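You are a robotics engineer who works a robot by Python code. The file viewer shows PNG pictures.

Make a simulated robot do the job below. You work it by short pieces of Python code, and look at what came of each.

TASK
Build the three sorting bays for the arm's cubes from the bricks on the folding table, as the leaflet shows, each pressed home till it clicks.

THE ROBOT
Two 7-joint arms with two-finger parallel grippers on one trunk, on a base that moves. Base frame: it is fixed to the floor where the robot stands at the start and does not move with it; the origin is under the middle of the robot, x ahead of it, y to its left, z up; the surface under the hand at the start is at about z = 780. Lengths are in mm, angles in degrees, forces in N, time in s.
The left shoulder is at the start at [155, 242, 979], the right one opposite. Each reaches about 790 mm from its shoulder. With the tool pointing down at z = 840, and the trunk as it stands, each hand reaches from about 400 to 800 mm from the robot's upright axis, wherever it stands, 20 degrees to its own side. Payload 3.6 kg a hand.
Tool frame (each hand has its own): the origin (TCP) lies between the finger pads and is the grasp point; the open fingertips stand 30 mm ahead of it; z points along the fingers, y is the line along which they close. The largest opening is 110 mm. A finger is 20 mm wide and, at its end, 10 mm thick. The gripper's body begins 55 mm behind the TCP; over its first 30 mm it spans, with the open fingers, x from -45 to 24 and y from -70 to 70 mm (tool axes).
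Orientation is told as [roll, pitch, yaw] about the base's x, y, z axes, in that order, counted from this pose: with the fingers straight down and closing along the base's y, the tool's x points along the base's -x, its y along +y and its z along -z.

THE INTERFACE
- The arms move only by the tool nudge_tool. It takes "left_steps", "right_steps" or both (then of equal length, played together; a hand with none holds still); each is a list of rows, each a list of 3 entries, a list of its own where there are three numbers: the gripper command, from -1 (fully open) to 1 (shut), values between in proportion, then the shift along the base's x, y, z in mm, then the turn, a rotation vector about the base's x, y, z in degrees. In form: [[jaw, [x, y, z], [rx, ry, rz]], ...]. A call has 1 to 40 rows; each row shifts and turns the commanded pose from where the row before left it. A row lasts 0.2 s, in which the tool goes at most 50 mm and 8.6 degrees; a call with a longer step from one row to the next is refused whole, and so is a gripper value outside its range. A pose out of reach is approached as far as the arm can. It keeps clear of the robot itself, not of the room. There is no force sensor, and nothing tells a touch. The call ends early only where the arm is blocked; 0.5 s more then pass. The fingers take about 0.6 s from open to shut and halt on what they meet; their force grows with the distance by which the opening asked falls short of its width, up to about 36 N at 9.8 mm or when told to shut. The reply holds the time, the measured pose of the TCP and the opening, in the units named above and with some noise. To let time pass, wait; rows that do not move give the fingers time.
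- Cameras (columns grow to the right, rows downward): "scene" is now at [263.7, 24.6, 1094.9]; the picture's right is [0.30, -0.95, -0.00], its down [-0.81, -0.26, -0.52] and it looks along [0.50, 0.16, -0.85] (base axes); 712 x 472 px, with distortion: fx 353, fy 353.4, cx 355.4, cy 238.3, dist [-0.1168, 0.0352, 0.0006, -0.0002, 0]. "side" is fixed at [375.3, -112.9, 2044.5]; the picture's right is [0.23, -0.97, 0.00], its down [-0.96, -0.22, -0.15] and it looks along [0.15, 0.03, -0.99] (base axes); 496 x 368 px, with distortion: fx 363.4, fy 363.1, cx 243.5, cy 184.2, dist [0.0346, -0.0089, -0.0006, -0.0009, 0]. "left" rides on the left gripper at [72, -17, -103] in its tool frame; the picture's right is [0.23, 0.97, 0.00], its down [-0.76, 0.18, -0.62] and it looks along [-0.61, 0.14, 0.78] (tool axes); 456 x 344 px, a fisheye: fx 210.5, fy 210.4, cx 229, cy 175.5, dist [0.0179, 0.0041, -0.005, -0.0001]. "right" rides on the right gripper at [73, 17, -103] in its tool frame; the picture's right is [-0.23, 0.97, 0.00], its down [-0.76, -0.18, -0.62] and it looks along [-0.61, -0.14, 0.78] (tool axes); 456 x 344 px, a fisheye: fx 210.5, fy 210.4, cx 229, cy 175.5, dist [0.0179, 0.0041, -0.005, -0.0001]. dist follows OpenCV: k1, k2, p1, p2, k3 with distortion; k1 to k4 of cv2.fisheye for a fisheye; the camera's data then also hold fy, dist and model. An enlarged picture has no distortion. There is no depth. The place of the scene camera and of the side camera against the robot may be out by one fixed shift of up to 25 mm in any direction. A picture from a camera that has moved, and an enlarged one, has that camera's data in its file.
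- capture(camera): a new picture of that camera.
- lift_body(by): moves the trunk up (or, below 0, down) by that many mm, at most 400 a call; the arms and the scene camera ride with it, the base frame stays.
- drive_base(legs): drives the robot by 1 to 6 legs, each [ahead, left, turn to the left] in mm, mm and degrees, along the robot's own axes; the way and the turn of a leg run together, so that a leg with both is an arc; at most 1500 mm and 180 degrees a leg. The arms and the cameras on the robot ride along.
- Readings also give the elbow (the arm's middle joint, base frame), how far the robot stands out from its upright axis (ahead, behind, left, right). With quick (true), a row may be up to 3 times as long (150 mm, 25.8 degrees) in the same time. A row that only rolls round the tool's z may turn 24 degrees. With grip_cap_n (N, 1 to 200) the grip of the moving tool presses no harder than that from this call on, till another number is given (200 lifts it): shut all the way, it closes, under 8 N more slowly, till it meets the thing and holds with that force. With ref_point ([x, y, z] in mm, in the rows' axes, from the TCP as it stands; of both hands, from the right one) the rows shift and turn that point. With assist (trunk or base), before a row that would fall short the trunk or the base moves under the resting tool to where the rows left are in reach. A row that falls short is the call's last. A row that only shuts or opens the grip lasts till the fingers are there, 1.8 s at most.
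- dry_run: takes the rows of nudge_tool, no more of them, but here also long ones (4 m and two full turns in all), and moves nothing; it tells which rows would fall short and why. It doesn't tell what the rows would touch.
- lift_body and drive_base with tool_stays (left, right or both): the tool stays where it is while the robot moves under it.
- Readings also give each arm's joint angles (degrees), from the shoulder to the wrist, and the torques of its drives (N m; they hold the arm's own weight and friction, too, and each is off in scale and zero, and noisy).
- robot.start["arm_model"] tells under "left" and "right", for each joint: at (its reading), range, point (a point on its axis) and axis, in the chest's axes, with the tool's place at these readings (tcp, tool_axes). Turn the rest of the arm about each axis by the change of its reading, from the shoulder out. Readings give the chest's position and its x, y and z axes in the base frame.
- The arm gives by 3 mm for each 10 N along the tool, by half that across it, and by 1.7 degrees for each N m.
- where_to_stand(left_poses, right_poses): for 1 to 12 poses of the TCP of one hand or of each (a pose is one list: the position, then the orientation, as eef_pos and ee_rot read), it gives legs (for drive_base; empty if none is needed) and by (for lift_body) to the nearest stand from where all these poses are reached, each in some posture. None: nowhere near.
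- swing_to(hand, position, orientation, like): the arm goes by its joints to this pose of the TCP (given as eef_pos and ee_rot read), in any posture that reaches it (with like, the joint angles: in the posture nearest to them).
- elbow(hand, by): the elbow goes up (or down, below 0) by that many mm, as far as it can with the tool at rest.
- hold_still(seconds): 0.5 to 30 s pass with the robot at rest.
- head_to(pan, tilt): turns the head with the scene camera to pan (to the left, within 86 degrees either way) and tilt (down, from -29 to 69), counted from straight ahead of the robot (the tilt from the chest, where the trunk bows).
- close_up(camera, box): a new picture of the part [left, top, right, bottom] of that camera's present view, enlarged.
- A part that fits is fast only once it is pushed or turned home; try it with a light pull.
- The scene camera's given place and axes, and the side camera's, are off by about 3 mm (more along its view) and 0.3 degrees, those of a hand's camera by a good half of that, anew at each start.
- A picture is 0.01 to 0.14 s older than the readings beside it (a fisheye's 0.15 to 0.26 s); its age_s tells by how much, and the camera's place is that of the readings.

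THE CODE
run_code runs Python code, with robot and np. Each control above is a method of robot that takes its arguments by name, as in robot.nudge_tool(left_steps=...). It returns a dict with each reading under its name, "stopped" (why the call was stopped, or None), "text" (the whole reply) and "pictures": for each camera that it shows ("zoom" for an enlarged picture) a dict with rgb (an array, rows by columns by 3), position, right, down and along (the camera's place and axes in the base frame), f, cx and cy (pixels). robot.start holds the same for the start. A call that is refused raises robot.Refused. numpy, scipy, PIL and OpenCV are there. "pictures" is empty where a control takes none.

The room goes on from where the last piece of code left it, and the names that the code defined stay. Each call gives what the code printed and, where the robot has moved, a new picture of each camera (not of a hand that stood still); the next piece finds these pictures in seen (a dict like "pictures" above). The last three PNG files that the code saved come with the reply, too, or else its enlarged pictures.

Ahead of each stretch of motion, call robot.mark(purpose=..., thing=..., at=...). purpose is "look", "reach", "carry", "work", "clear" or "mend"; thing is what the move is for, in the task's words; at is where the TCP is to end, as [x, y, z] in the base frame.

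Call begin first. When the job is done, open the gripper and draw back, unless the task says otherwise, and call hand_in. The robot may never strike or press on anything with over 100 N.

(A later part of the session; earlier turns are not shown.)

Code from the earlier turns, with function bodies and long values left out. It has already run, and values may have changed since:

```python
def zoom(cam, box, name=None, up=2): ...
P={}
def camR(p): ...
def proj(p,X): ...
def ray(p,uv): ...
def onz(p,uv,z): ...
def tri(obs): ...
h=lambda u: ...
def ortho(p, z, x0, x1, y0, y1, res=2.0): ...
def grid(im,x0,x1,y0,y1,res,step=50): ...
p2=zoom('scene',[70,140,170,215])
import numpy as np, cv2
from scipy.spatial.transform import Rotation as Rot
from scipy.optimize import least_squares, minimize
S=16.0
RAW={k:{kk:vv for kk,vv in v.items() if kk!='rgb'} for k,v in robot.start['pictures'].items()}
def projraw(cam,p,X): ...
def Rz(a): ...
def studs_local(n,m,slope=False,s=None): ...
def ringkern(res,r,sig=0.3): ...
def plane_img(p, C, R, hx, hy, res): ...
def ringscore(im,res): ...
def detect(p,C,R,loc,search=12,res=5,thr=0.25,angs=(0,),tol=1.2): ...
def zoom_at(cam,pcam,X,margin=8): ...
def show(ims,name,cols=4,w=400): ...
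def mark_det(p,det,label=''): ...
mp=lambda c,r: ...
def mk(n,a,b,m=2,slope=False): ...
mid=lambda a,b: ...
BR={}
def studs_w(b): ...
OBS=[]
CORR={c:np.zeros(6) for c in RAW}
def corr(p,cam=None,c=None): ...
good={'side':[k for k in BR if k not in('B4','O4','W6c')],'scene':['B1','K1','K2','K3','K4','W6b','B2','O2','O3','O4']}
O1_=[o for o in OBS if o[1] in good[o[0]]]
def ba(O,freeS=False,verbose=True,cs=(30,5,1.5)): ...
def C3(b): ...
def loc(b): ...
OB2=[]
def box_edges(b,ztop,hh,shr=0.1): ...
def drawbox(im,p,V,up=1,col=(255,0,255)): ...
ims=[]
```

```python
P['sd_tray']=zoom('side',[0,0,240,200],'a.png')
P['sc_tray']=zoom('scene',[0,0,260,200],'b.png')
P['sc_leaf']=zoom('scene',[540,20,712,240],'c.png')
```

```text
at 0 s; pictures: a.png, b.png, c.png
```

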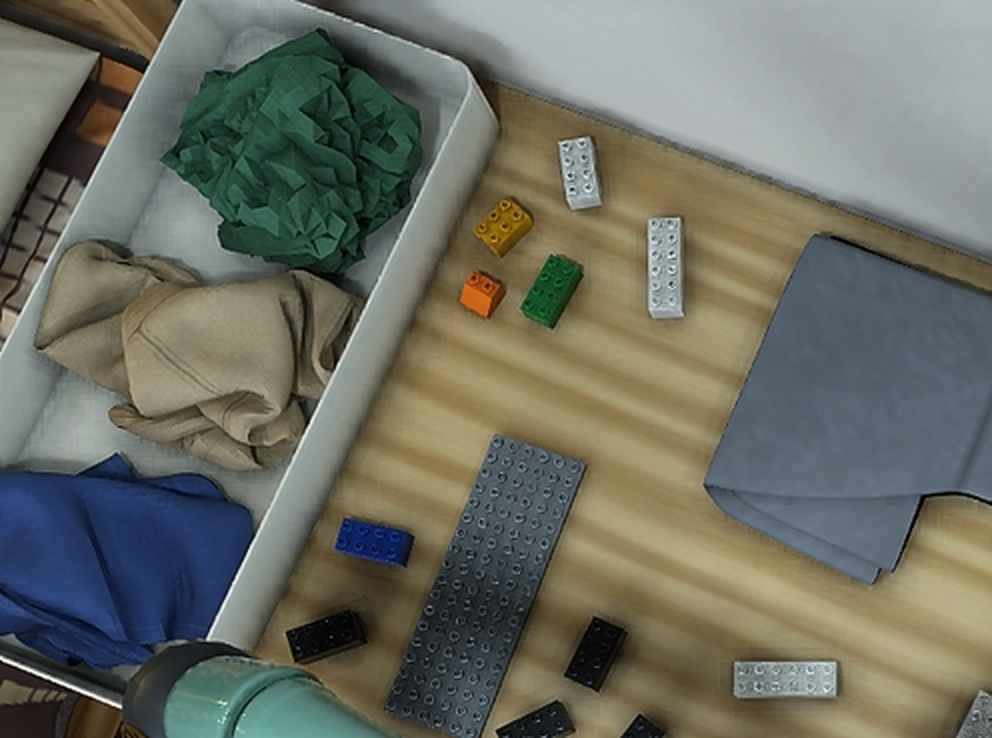

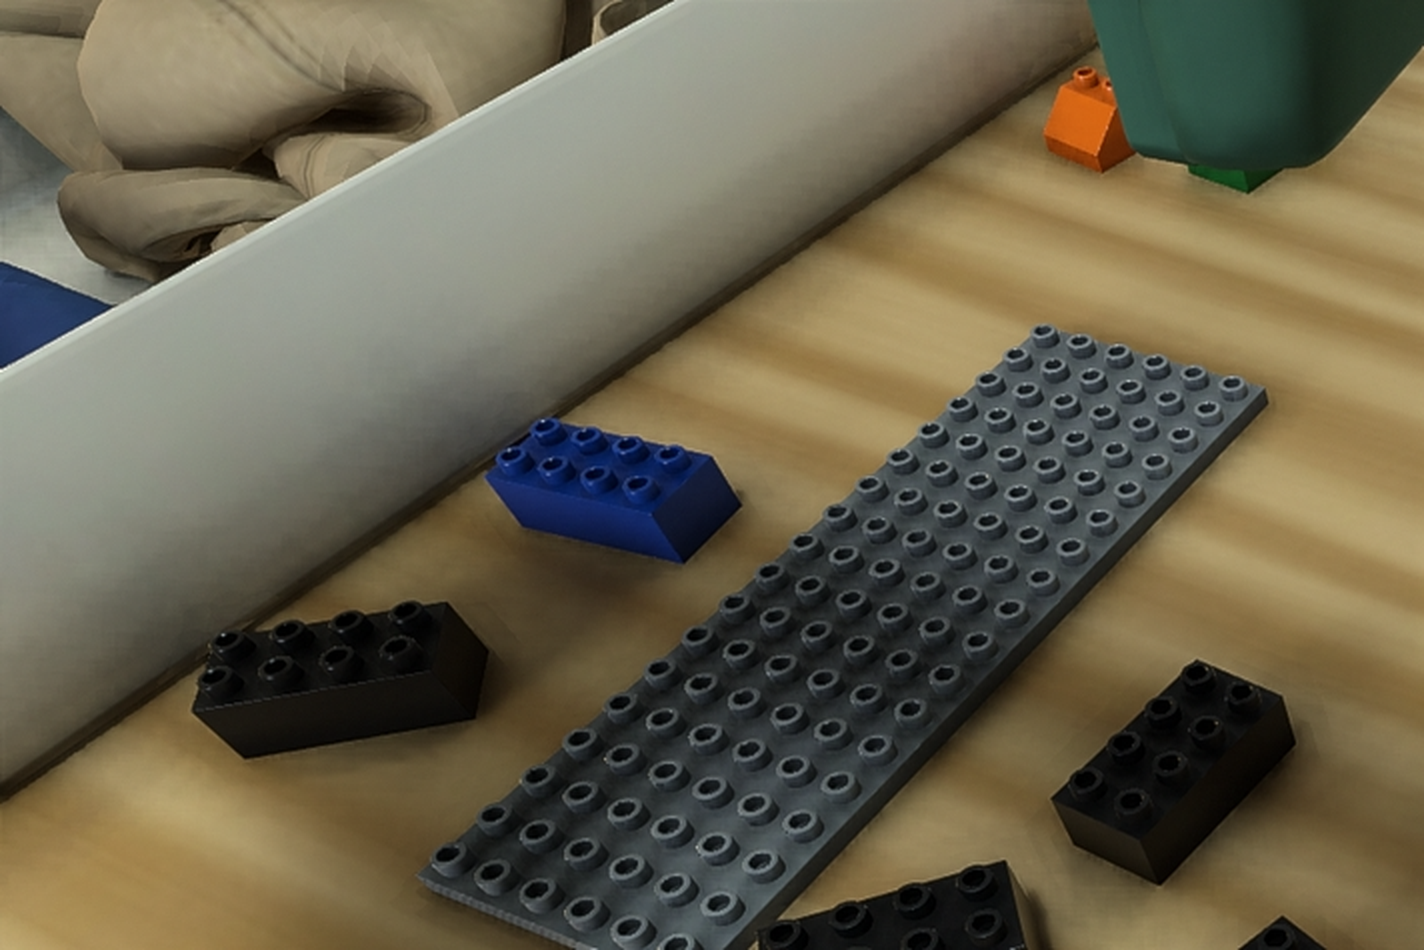

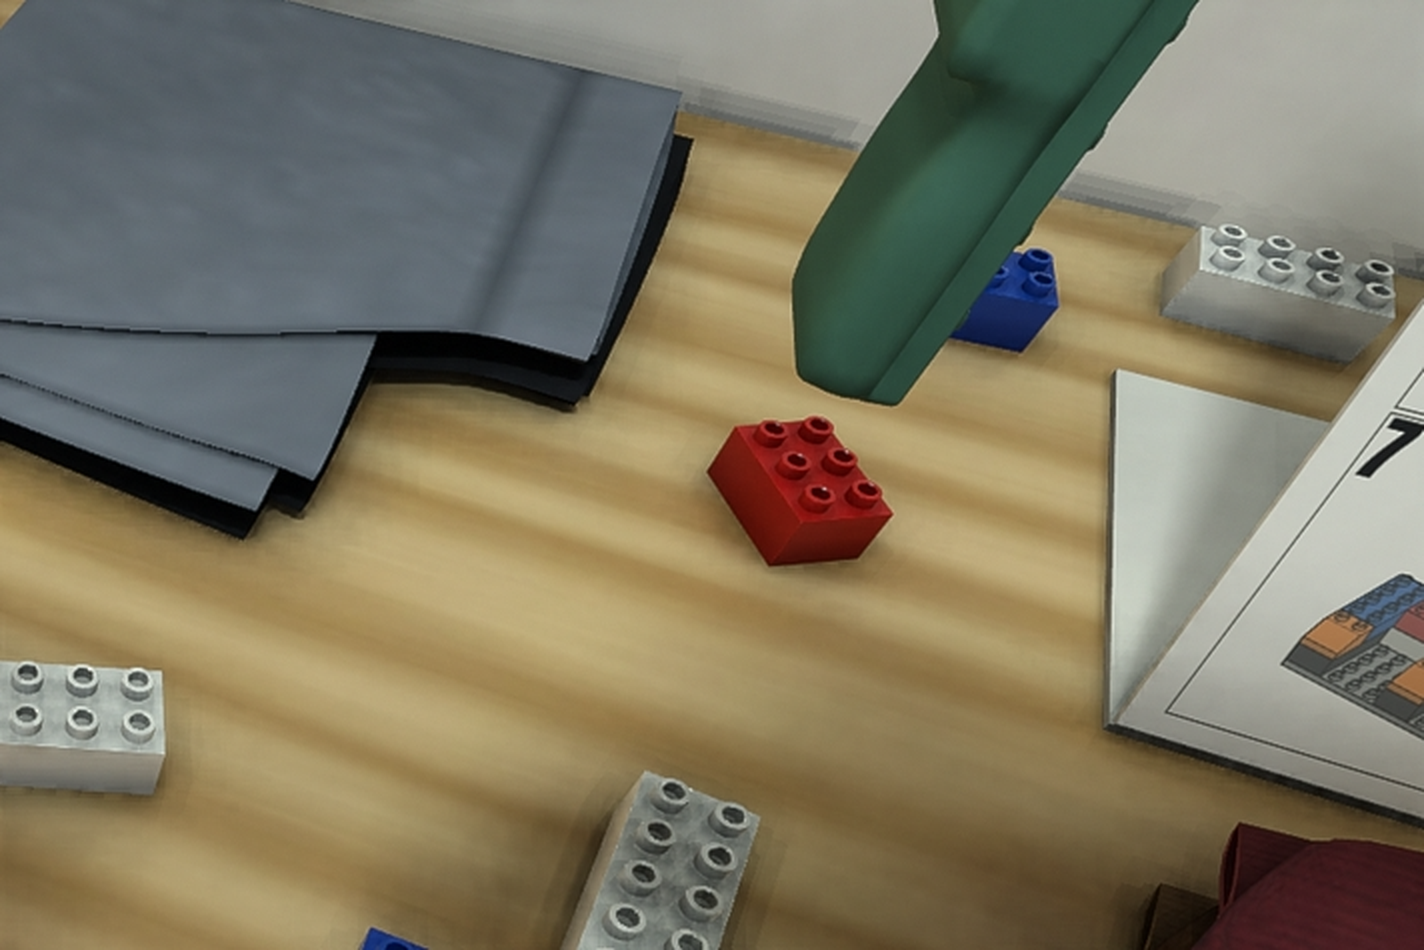

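```python
sd=corr(P['sd_tray'],'side'); sc=corr(P['sc_tray'],'scene'); sl=corr(P['sc_leaf'],'scene')
ZT=780.5
def plane(p,a,b):
    n=np.cross(ray(p,h(a)),ray(p,h(b))); return n/np.linalg.norm(n),p['position']
def ray_plane(p,uv,pl):
    d=ray(p,h(uv)); return p['position']+d*((pl[1]-p['position'])@pl[0])/(d@pl[0])
pl=plane(sc,(0,372),(680,0))
print('rim',ray_plane(sd,(210,638),pl),ray_plane(sd,(470,90),pl))
print('foot',onz(sc,h((0,800)),ZT),onz(sc,h((1090,45)),ZT),onz(sd,h((255,650)),ZT),onz(sd,h((499,130)),ZT))
print('table back',onz(sd,h((490,80)),ZT),onz(sd,h((990,258)),ZT),onz(sl,h((690,112)),ZT),onz(sl,h((1200,226)),ZT))
print('leaflet base',onz(sl,h((1115,371)),ZT+3),onz(sl,h((1107,726)),ZT+3))
lf=zoom('side',[285,90,496,250],'a.png'); lf=corr(lf,'side')
pl2=plane(sl,(1115,724),(1424,303))
lm=corr(P['l_mid'],'left')
print('table front',onz(lm,h((150,15)),ZT),onz(lm,h((905,390)),ZT))
P['sd_hand']=zoom('side',[100,190,270,290],'b.png')
P['sd_all']=zoom('side',[0,150,400,368],'c.png')
```

```text
rim [424.44229348 569.42220219 866.93031684] [987.73822599 492.61372497 865.21010694]
foot [389.54677328 578.88614974 780.5       ] [897.91362074 509.23732026 780.5       ] [427.69310403 573.47925464 780.5       ] [996.79898565 494.6535416  780.5       ]
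table back [1047.63621565  518.85980811  780.5       ] [976.71390807 -21.46389052 780.5       ] [ 957.19070948 -128.22552679  780.5       ] [ 931.16570586 -327.97613227  780.5       ]
leaflet base [ 812.21572853 -278.10383499  783.5       ] [ 624.21244767 -250.65553407  783.5       ]
table front [241.17596895 -25.95814853 780.5       ] [295.68738809 343.20851647 780.5       ]
at 0 s; pictures: a.png, b.png, c.png
```

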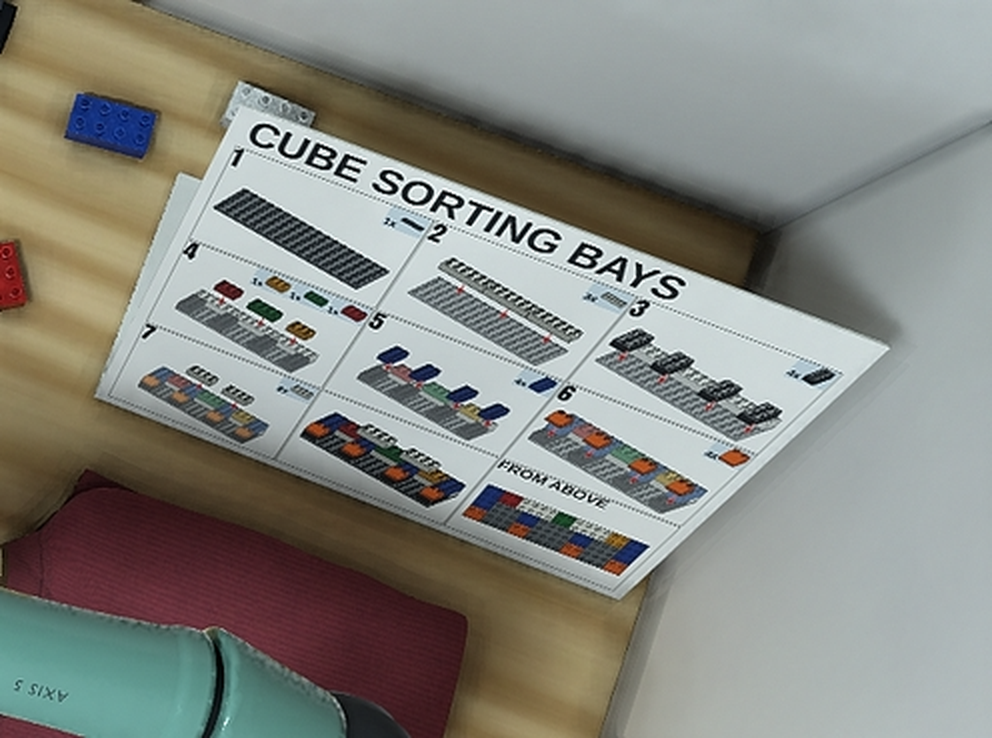

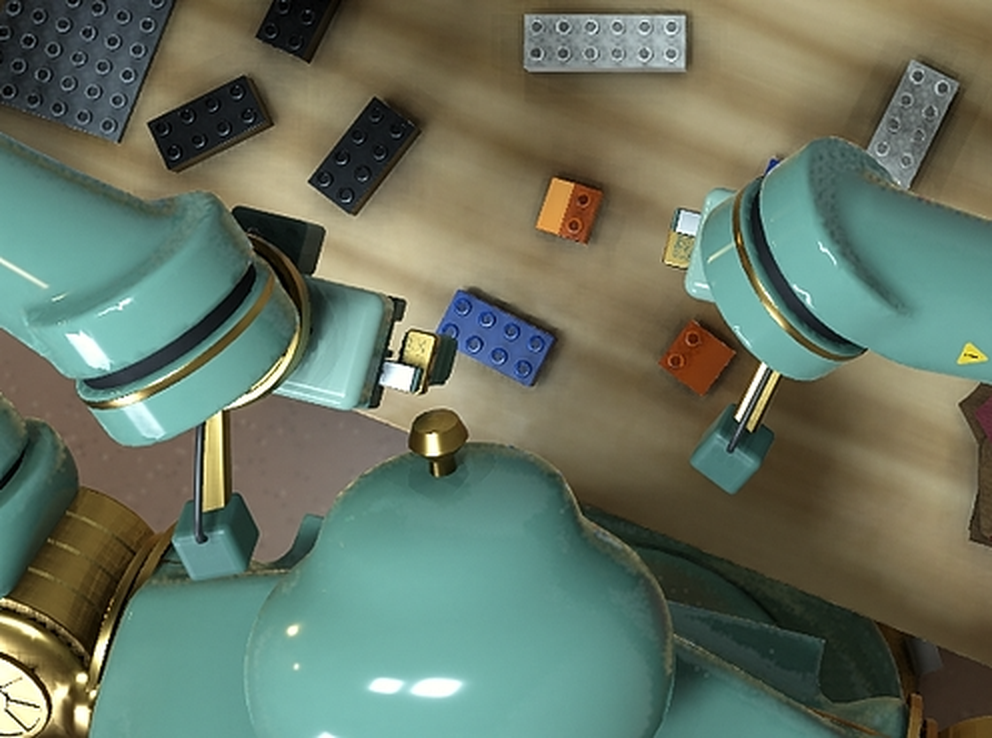

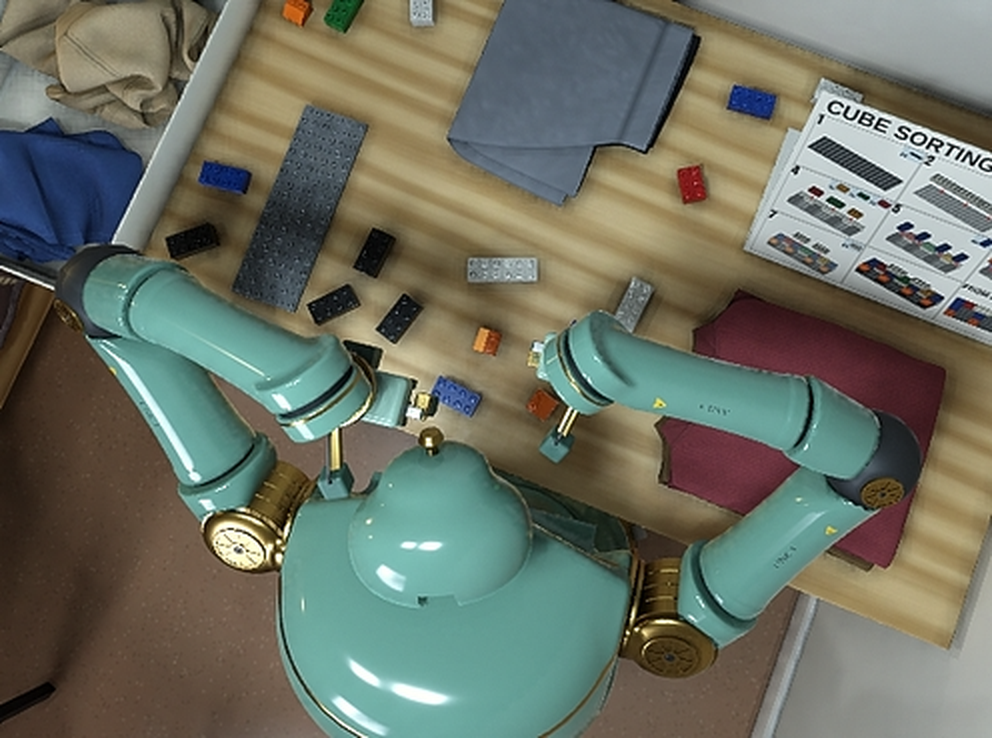

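```python
print('leaflet top-left',ray_plane(lf,(245,106),pl2),'bottom-left',ray_plane(lf,(105,397),pl2))
AM=robot.start['arm_model']
ST=dict(robot.start)
R0=np.diag([-1.,1,-1])
def tool_R(rpy): return Rot.from_euler('xyz',rpy,degrees=True).as_matrix()@R0
def fk(hand,q,st=None,all=False):
    st=st or ST; m=AM[hand]; R=np.eye(3); t=np.zeros(3); pts=[]; axs=[]
    for i in range(7):
        a=np.array(m['axis'][i]); a=a/np.linalg.norm(a); p=np.array(m['point'][i])
        pts.append(R@p+t); axs.append(R@a)
        Ri=Rot.from_rotvec(a*np.radians(q[i]-m['at'][i])).as_matrix()
        t=t+R@(p-Ri@p); R=R@Ri
    Cx=np.array(st['chest axes']).T; c=np.array(st['chest position'])
    T=c+Cx@(R@np.array(m['tcp'])+t); RT=Cx@R@np.array(m['tool_axes']).T
    if all: return T,RT,c+np.array(pts)@Cx.T,np.array(axs)@Cx.T
    return T,RT
print(fk('left',ST['left_joint angles'],all=True))
def wts(hand,poses):
    r=robot.where_to_stand(**{hand+'_poses':[list(map(float,p)) for p in poses]}); return r['text']
def wrap(a): return (a+180)%360-180
for k,b in BR.items():
    if k=='PL': continue
    for hand in('left','right'):
        if hand=='right' and b['y']>100: continue
        ys=[wrap(b['yaw']),wrap(b['yaw']+180)]
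        print(k,hand,[(round(y),wts(hand,[[b['x'],b['y'],817,0,0,y]])[:90]) for y in ys])
```

```text
leaflet top-left [ 776.17651495 -277.15003285 1033.96049589] bottom-left [ 630.88299053 -262.44401735  754.44112481]
(array([ 323.33376368,  128.22392732, 1095.97245877]), array([[-1.00004296e+00, -2.41035756e-04,  1.45836968e-03],
       [-3.03620288e-04,  9.99999920e-01, -3.40144247e-04],
       [-1.45827642e-03, -3.33023486e-04, -1.00004295e+00]]), array([[ 154.10558   ,  174.6       ,  980.21574   ],
       [ 154.10558   ,  242.6       ,  980.21574   ],
       [ 215.26413551,  293.02752111, 1029.95882479],
       [ 360.9543015 ,  388.59485417, 1164.94105833],
       [ 361.33281316,  308.28656337, 1218.68631815],
       [ 323.07368647,  128.36955756, 1285.94557124],
       [ 323.19859631,  128.35634575, 1230.92173211]]), array([[ 0.00000000e+00, -1.00000000e+00,  0.00000000e+00],
       [-6.31535352e-01,  0.00000000e+00,  7.75351055e-01],
       [-6.53167575e-01, -5.38789294e-01, -5.32055061e-01],
       [ 7.50230511e-01, -3.65280403e-01, -5.51116816e-01],
       [ 1.95261116e-01,  9.18743821e-01, -3.43196516e-01],
       [ 6.25138010e-01,  5.98641135e-01,  5.00834516e-01],
       [-1.45830990e-03,  3.40130305e-04,  1.00000196e+00]]))
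W6a left [(-164, 'legs: [[150.0, 225.0, 0.0], [0.0, 0.0, -60.0]]\nby: 100.0'), (16, 'legs: [[150.0, 225.0, 0.0], [0.0, 0.0, -60.0]]\nby: 100.0')]
W4a left [(-156, 'legs: [[150.0, 300.0, 0.0], [0.0, 0.0, -60.0]]\nby: 100.0'), (24, 'legs: [[150.0, 300.0, 0.0], [0.0, 0.0, -60.0]]\nby: 100.0')]
Y left [(151, 'legs: [[150.0, 375.0, 0.0], [0.0, 0.0, -60.0]]\nby: 100.0'), (-29, 'legs: [[150.0, 375.0, 0.0], [0.0, 0.0, -60.0]]\nby: 100.0')]
G left [(167, 'legs: [[150.0, 300.0, 0.0], [0.0, 0.0, -30.0]]\nby: 100.0'), (-13, 'legs: [[150.0, 300.0, 0.0], [0.0, 0.0, -30.0]]\nby: 100.0')]
B1 left [(-89, 'legs: []\nby: 0.0'), (91, 'legs: []\nby: 0.0')]
K1 left [(-57, 'legs: []\nby: 0.0'), (123, 'legs: []\nby: 0.0')]
K2 left [(169, 'legs: []\nby: 0.0'), (-11, 'legs: []\nby: 0.0')]
K3 left [(-50, 'legs: []\nby: 0.0'), (130, 'legs: []\nby: 0.0')]
K4 left [(157, 'legs: []\nby: 0.0'), (-23, 'legs: []\nby: 0.0')]
W6b left [(-77, 'legs: []\nby: 0.0'), (103, 'legs: []\nby: 0.0')]
W6b right [(-77, 'legs: []\nby: 0.0'), (103, 'legs: []\nby: 0.0')]
B2 left [(-103, 'legs: []\nby: 100.0'), (77, 'legs: []\nby: 100.0')]
B2 right [(-103, 'legs: []\nby: 0.0'), (77, 'legs: []\nby: 0.0')]
R left [(-155, 'legs: [[75.0, -75.0, 0.0], [0.0, 0.0, -30.0]]\nby: 100.0'), (25, 'legs: [[75.0, -75.0, 0.0], [0.0, 0.0, -30.0]]\nby: 100.0')]
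R right [(-155, 'legs: [[0.0, 0.0, 15.0]]\nby: 0.0'), (25, 'legs: [[0.0, 0.0, 15.0]]\nby: 0.0')]
B3 left [(-93, 'legs: [[75.0, -225.0, 0.0], [0.0, 0.0, -60.0]]\nby: 100.0'), (87, 'legs: [[75.0, -225.0, 0.0], [0.0, 0.0, -60.0]]\nby: 100.0')]
B3 right [(-93, 'legs: [[150.0, 0.0, 0.0], [0.0, 0.0, 60.0]]\nby: 200.0'), (87, 'legs: [[150.0, 0.0, 0.0], [0.0, 0.0, 60.0]]\nby: 200.0')]
W4b left [(-101, 'legs: [[75.0, -300.0, 0.0], [0.0, 0.0, -60.0]]\nby: 100.0'), (79, 'legs: [[75.0, -300.0, 0.0], [0.0, 0.0, -60.0]]\nby: 100.0')]
W4b right [(-101, 'legs: [[75.0, -225.0, 0.0], [0.0, 0.0, 60.0]]\nby: 100.0'), (79, 'legs: [[75.0, -225.0, 0.0], [0.0, 0.0, 60.0]]\nby: 100.0')]
O1 left [(163, 'legs: [[150.0, 300.0, 0.0], [0.0, 0.0, -30.0]]\nby: 100.0'), (-17, 'legs: [[150.0, 300.0, 0.0], [0.0, 0.0, -30.0]]\nby: 100.0')]
O2 left [(85, 'legs: []\nby: 0.0'), (-95, 'legs: []\nby: 0.0')]
O2 right [(85, 'legs: []\nby: 0.0'), (-95, 'legs: []\nby: 0.0')]
O3 left [(-113, 'legs: []\nby: 0.0'), (67, 'legs: []\nby: 0.0')]
O3 right [(-113, 'legs: []\nby: 0.0'), (67, 'legs: []\nby: 0.0')]
W6c left [(-13, 'legs: []\nby: 0.0'), (167, 'legs: []\nby: 0.0')]
W6c right [(-13, 'legs: []\nby: 0.0'), (167, 'legs: []\nby: 0.0')]
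B4 left [(-9, 'legs: []\nby: 100.0'), (171, 'legs: []\nby: 100.0')]
B4 right [(-9, 'legs: []\nby: 0.0'), (171, 'legs: []\nby: 0.0')]
O4 left [(111, 'legs: []\nby: 100.0'), (-69, 'legs: []\nby: 100.0')]
at 0 s; pictures: scene, side
```

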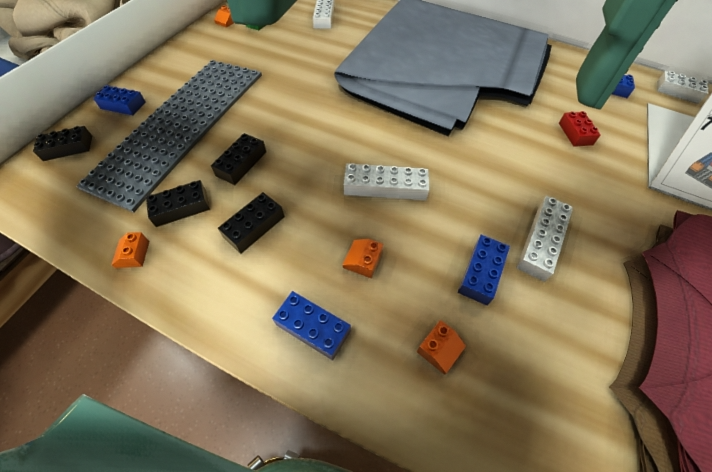

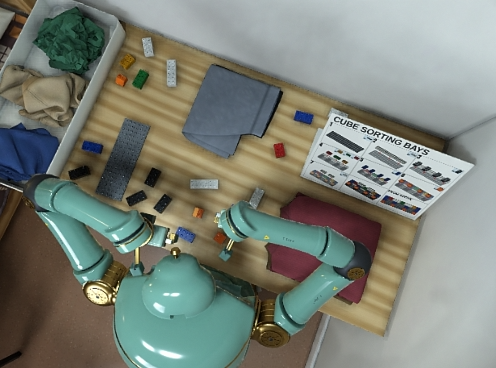

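```python
def cell(c,r):
    b=BR['PL']; return (np.array([b['x'],b['y'],0])+Rz(b['yaw'])@np.array([(c-8.5)*16,(2.5-r)*16,0]))[:2]
PLP=[[*cell(0.5,1.5),823,0,0,-5],[*cell(16.5,1.5),823,0,0,-5],[*cell(0.5,4.5),843,0,0,85],[*cell(16.5,4.5),843,0,0,85]]
gp=lambda k,z=817:[BR[k]['x'],BR[k]['y'],z,0,0,wrap(BR[k]['yaw'])]
for name,hand,ps in [('plate','left',PLP),('plate','right',PLP),
  ('plate+farleft','left',PLP+[gp(k) for k in('W6a','W4a','Y','G','O1')]),
  ('plate+W6a','left',PLP+[gp(k) for k in('W6a',)]),
  ('plate+farleft','right',PLP+[gp(k) for k in('W6a','W4a','Y','G','O1')]),
  ('plate+farleft+R','left',PLP+[gp(k) for k in('W6a','W4a','Y','G','O1','R')]),
  ('plate+farleft+R+B3','left',PLP+[gp(k) for k in('W6a','W4a','Y','G','O1','R','B3')]),
  ('plate+W6abc','left',PLP+[gp(k) for k in('W6a','W6b','W6c')]),
  ('plate+W6abc+K','left',PLP+[gp(k) for k in('W6a','W6b','W6c','K1','K2','K3','K4')]),
  ('plate+near','left',PLP+[gp(k) for k in('W6c','K1','K4','B2','B4','O3','O4')]),
  ('plate+R','left',PLP+[gp(k) for k in('R',)]),
  ('plate+R+B3','left',PLP+[gp(k) for k in('R','B3')]),
  ('plate+W4b','left',PLP[1:2]+[gp(k) for k in('W4b',)]),
  ]:
    print(name,hand,wts(hand,ps).replace('\n',' '))
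ims=[robot.close_up(camera='left',box=[150,0,400,90])['pictures']['zoom']['rgb'],robot.close_up(camera='scene',box=[0,330,400,472])['pictures']['zoom']['rgb'],robot.close_up(camera='right',box=[250,0,456,80])['pictures']['zoom']['rgb'],robot.close_up(camera='side',box=[0,160,260,368])['pictures']['zoom']['rgb']]
show(ims,'a.png',2,700)
```

```text
plate left legs: [] by: -100.0
plate right legs: [[0.0, 75.0, 0.0], [0.0, 0.0, 60.0]] by: 0.0
plate+farleft left legs: None by: None
plate+W6a left legs: [[150.0, 75.0, 0.0], [0.0, 0.0, -60.0]] by: 200.0
plate+farleft right legs: [[225.0, 525.0, 0.0], [0.0, 0.0, 90.0]] by: 200.0
plate+farleft+R left legs: None by: None
plate+farleft+R+B3 left legs: None by: None
plate+W6abc left legs: [[150.0, 300.0, 0.0], [0.0, 0.0, -90.0]] by: 300.0
plate+W6abc+K left legs: [[150.0, 300.0, 0.0], [0.0, 0.0, -90.0]] by: 300.0
plate+near left legs: [[75.0, 0.0, 0.0], [0.0, 0.0, -15.0]] by: 200.0
plate+R left legs: [[75.0, -75.0, 0.0], [0.0, 0.0, -30.0]] by: 100.0
plate+R+B3 left legs: [[75.0, 0.0, 0.0], [0.0, 0.0, -60.0]] by: 100.0
plate+W4b left legs: [[150.0, 0.0, 0.0], [0.0, 0.0, -90.0]] by: 200.0
at 0 s; pictures: scene, side, a.png
```

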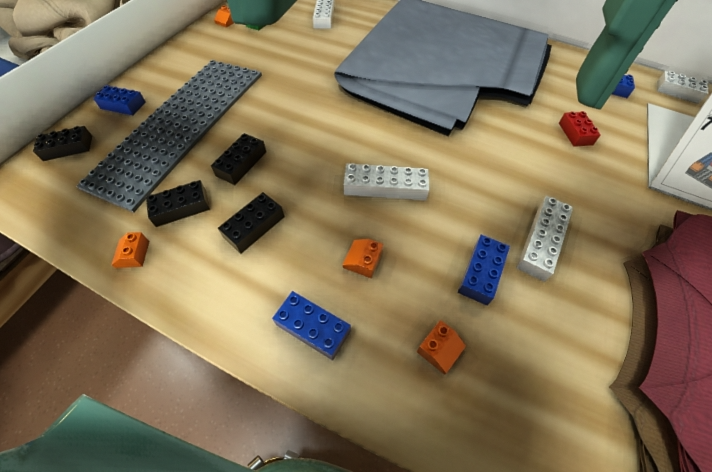

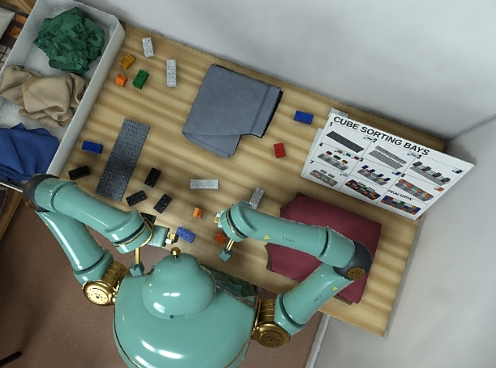

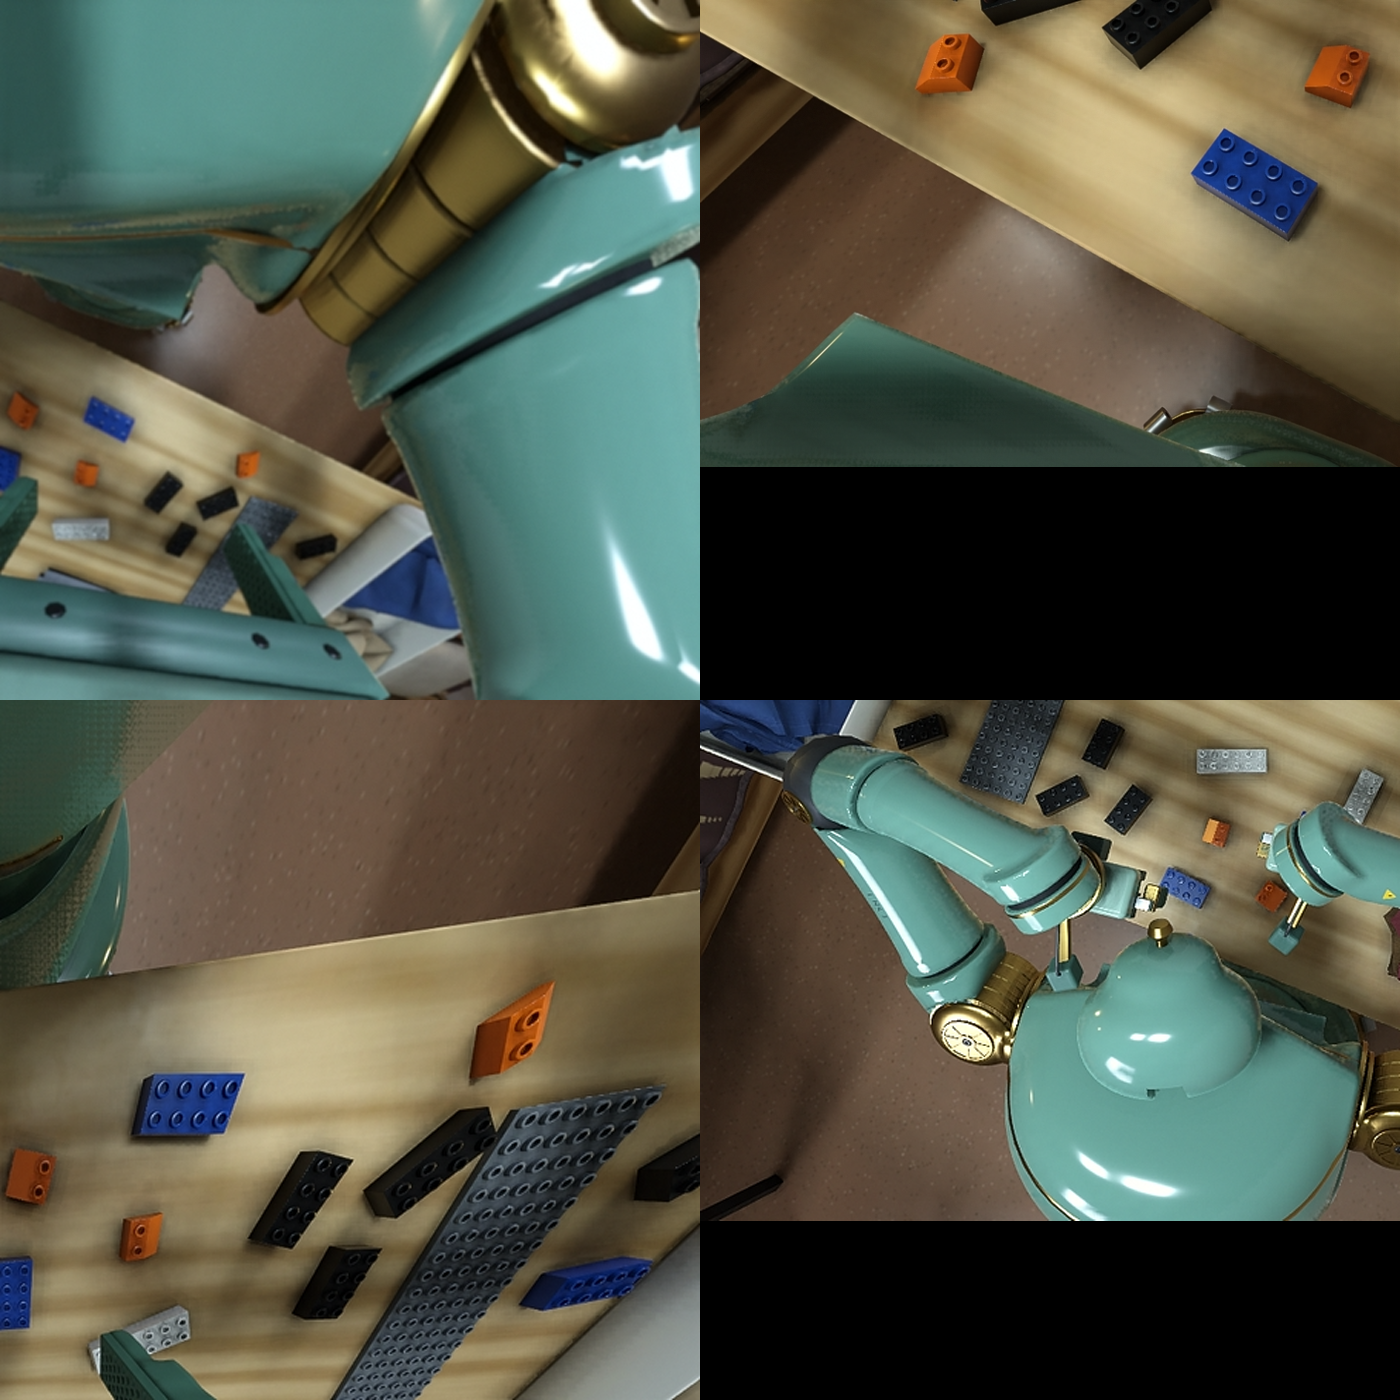

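```python
def rows_to(hand,pos,yaw,jaw=-1,st=None,dyaw=None):
    st=st or ST
    p0=np.array(st[hand+'_eef_pos']); y0=st[hand+'_ee_rot'][2]
    d=yaw-y0 if dyaw is None else dyaw
    n=int(abs(d)//100)+1
    return [[jaw,((np.array(pos)-p0)/n).tolist(),[0,0,d/n]] for i in range(n)]
for p in PLP:
    for y in (-95,-5,85,175):
        r=robot.dry_run(left_steps=rows_to('left',p[:3],y))
        print(np.round(p[:3]),y,r['text'][:400].replace('\n',' | '))
```

```text
[413. 402. 823.] -95 left hand would fall short: row 1 (row 1: joint 7 at its end (1 is at the shoulder); short by 274.0 mm and 65.0 degrees; another posture of the arm reaches the last pose; with assist the robot looks for a place from which the rows are in reach)
[413. 402. 823.] -5 left hand would fall short: row 1 (row 1: joint 1, 7 at its end (1 is at the shoulder); short by 93.0 mm and 2.0 degrees; another posture of the arm reaches the last pose; with assist the robot looks for a place from which the rows are in reach)
[413. 402. 823.] 85 every row is in reach
[413. 402. 823.] 175 every row is in reach
[667. 378. 823.] -95 left hand would fall short: row 1 (row 1: joint 7 at its end (1 is at the shoulder); short by 379.0 mm and 71.0 degrees; another posture of the arm reaches the last pose; with assist the robot looks for a place from which the rows are in reach)
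[667. 378. 823.] -5 left hand would fall short: row 1 (row 1: joint 7 at its end (1 is at the shoulder); short by 159.0 mm and 2.0 degrees; another posture of the arm reaches the last pose; with assist the robot looks for a place from which the rows are in reach)
[667. 378. 823.] 85 every row is in reach
[667. 378. 823.] 175 every row is in reach
[408. 355. 843.] -95 left hand would fall short: row 1 (row 1: joint 7 at its end (1 is at the shoulder); short by 234.0 mm and 63.0 degrees; another posture of the arm reaches the last pose; with assist the robot looks for a place from which the rows are in reach)
[408. 355. 843.] -5 left hand would fall short: row 1 (row 1: joint 1, 7 at its end (1 is at the shoulder); short by 11.0 mm and 0.0 degrees; another posture of the arm reaches the last pose; with assist the robot looks for a place from which the rows are in reach)
[408. 355. 843.] 85 every row is in reach
[408. 355. 843.] 175 every row is in reach
[663. 330. 843.] -95 left hand would fall short: row 1 (row 1: joint 7 at its end (1 is at the shoulder); short by 347.0 mm and 70.0 degrees; another posture of the arm reaches the last pose; with assist the robot looks for a place from which the rows are in reach)
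[663. 330. 843.] -5 left hand would fall short: row 1 (row 1: joint 7 at its end (1 is at the shoulder); short by 119.0 mm and 2.0 degrees; another posture of the arm reaches the last pose; with assist the robot looks for a place from which the rows are in reach)
[663. 330. 843.] 85 every row is in reach
[663. 330. 843.] 175 every row is in reach
at 0 s; pictures: scene, side
```

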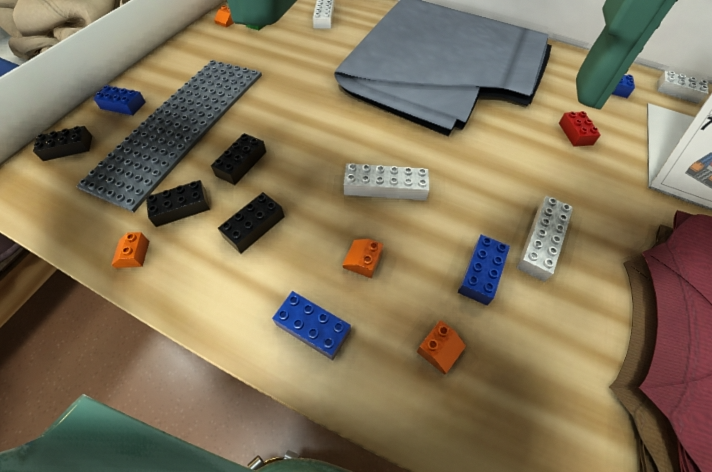

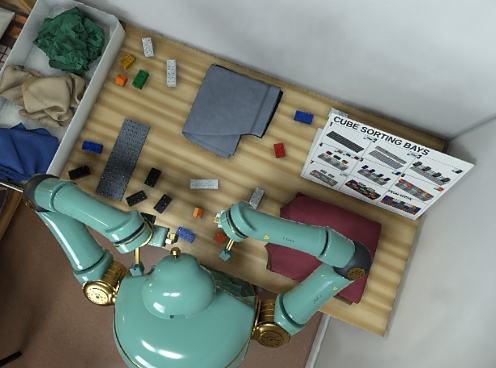

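```python
TY=-8.25
ex,ey=Rz(TY)[:,0],Rz(TY)[:,1]
def f(x):
    o=np.array([x[0],x[1],784.]); w,d,hh,a=x[2:]
    ex,ey=Rz(a)[:,0],Rz(a)[:,1]
    X=np.array([o,o-w*ey,o-w*ey+d*ex+[0,0,hh],o+d*ex+[0,0,hh]])
    return (proj(lf,X)-h([(105,397),(620,598),(890,346),(245,106)])).ravel()
s=least_squares(f,[624,-251,400,150,200,-8]); print(s.x,s.cost)
LF=s.x; o=np.array([LF[0],LF[1],784.]); print('top-left',o+LF[3]*Rz(LF[5])[:,0]+[0,0,LF[4]])
toT=lambda X:np.array(X)@Rz(TY)
print('table frame: leaflet top-left',toT(o+LF[3]*Rz(LF[5])[:,0]+[0,0,LF[4]]),'base back',toT([812.2,-278.1,783]),'W4b',toT(C3(BR['W4b'])),'W4a',toT(C3(BR['W4a'])),'back edge',toT([976.7,-21.5,780]),'front',toT([241,-26,780]),'tray',toT([424,569,866]),toT([987,492.6,866]))
# room corner: vertical line seen by the side camera
print('corner line at z', [(z,toT(onz(lf,h((770,232)),z)).round()) for z in (0,400,600,780)],[(z,toT(onz(lf,h((990,121)),z)).round()) for z in (800,1000,1200)])
sa=corr(P['sd_all'],'side')
print('right wall foot',toT(onz(sa,h((812,605)),0)),toT(onz(sa,h((775,735)),0)),'table corner',toT(onz(sa,h((948,645)),ZT)))
print('left leg/bench',toT(onz(sa,h((110,300)),0)),toT(onz(sa,h((5,400)),0)), 'tray front',toT(onz(sa,h((0,280)),866)))
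zoom('side',[300,280,400,368],'a.png'); zoom('scene',[0,200,130,380],'b.png');zoom('scene',[330,0,712,110],'c.png')
```

```text
[ 624.2012376  -256.16252161  416.52058401  150.16740725  257.83471464
   -8.23013586] 3.1156886476740953
top-left [ 772.82208206 -277.65891185 1041.83471464]
table frame: leaflet top-left [ 804.66645055 -163.89126029 1041.83471464] base back [ 843.70015455 -158.67734309  783.        ] W4b [ 907.83098613 -207.60266196  804.23011538] W4a [898.25377257 531.32388952 804.23011538] back edge [969.67760088 118.87173908 780.        ] front [242.2367924    8.85078584 780.        ] tray [337.9648861  623.95251082 866.        ] [906.1014532  629.12949105 866.        ]
corner line at z [(0, array([1334., -939.,    0.])), (400, array([1147., -768.,  400.])), (600, array([1053., -682.,  600.])), (780, array([ 969., -604.,  780.]))] [(800, array([1108., -728.,  800.])), (1000, array([ 991., -621., 1000.])), (1200, array([ 874., -514., 1200.]))]
right wall foot [ 148.77639974 -628.78956943    0.        ] [-128.04425509 -644.48754505    0.        ] table corner [ 253.38194929 -596.16786254  780.5       ]
left leg/bench [ 187.71369502 1073.28471838    0.        ] [-100.68861401 1192.0608128     0.        ] tray front [237.4596204  742.63860629 866.        ]
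at 0 s; pictures: a.png, b.png, c.png
```

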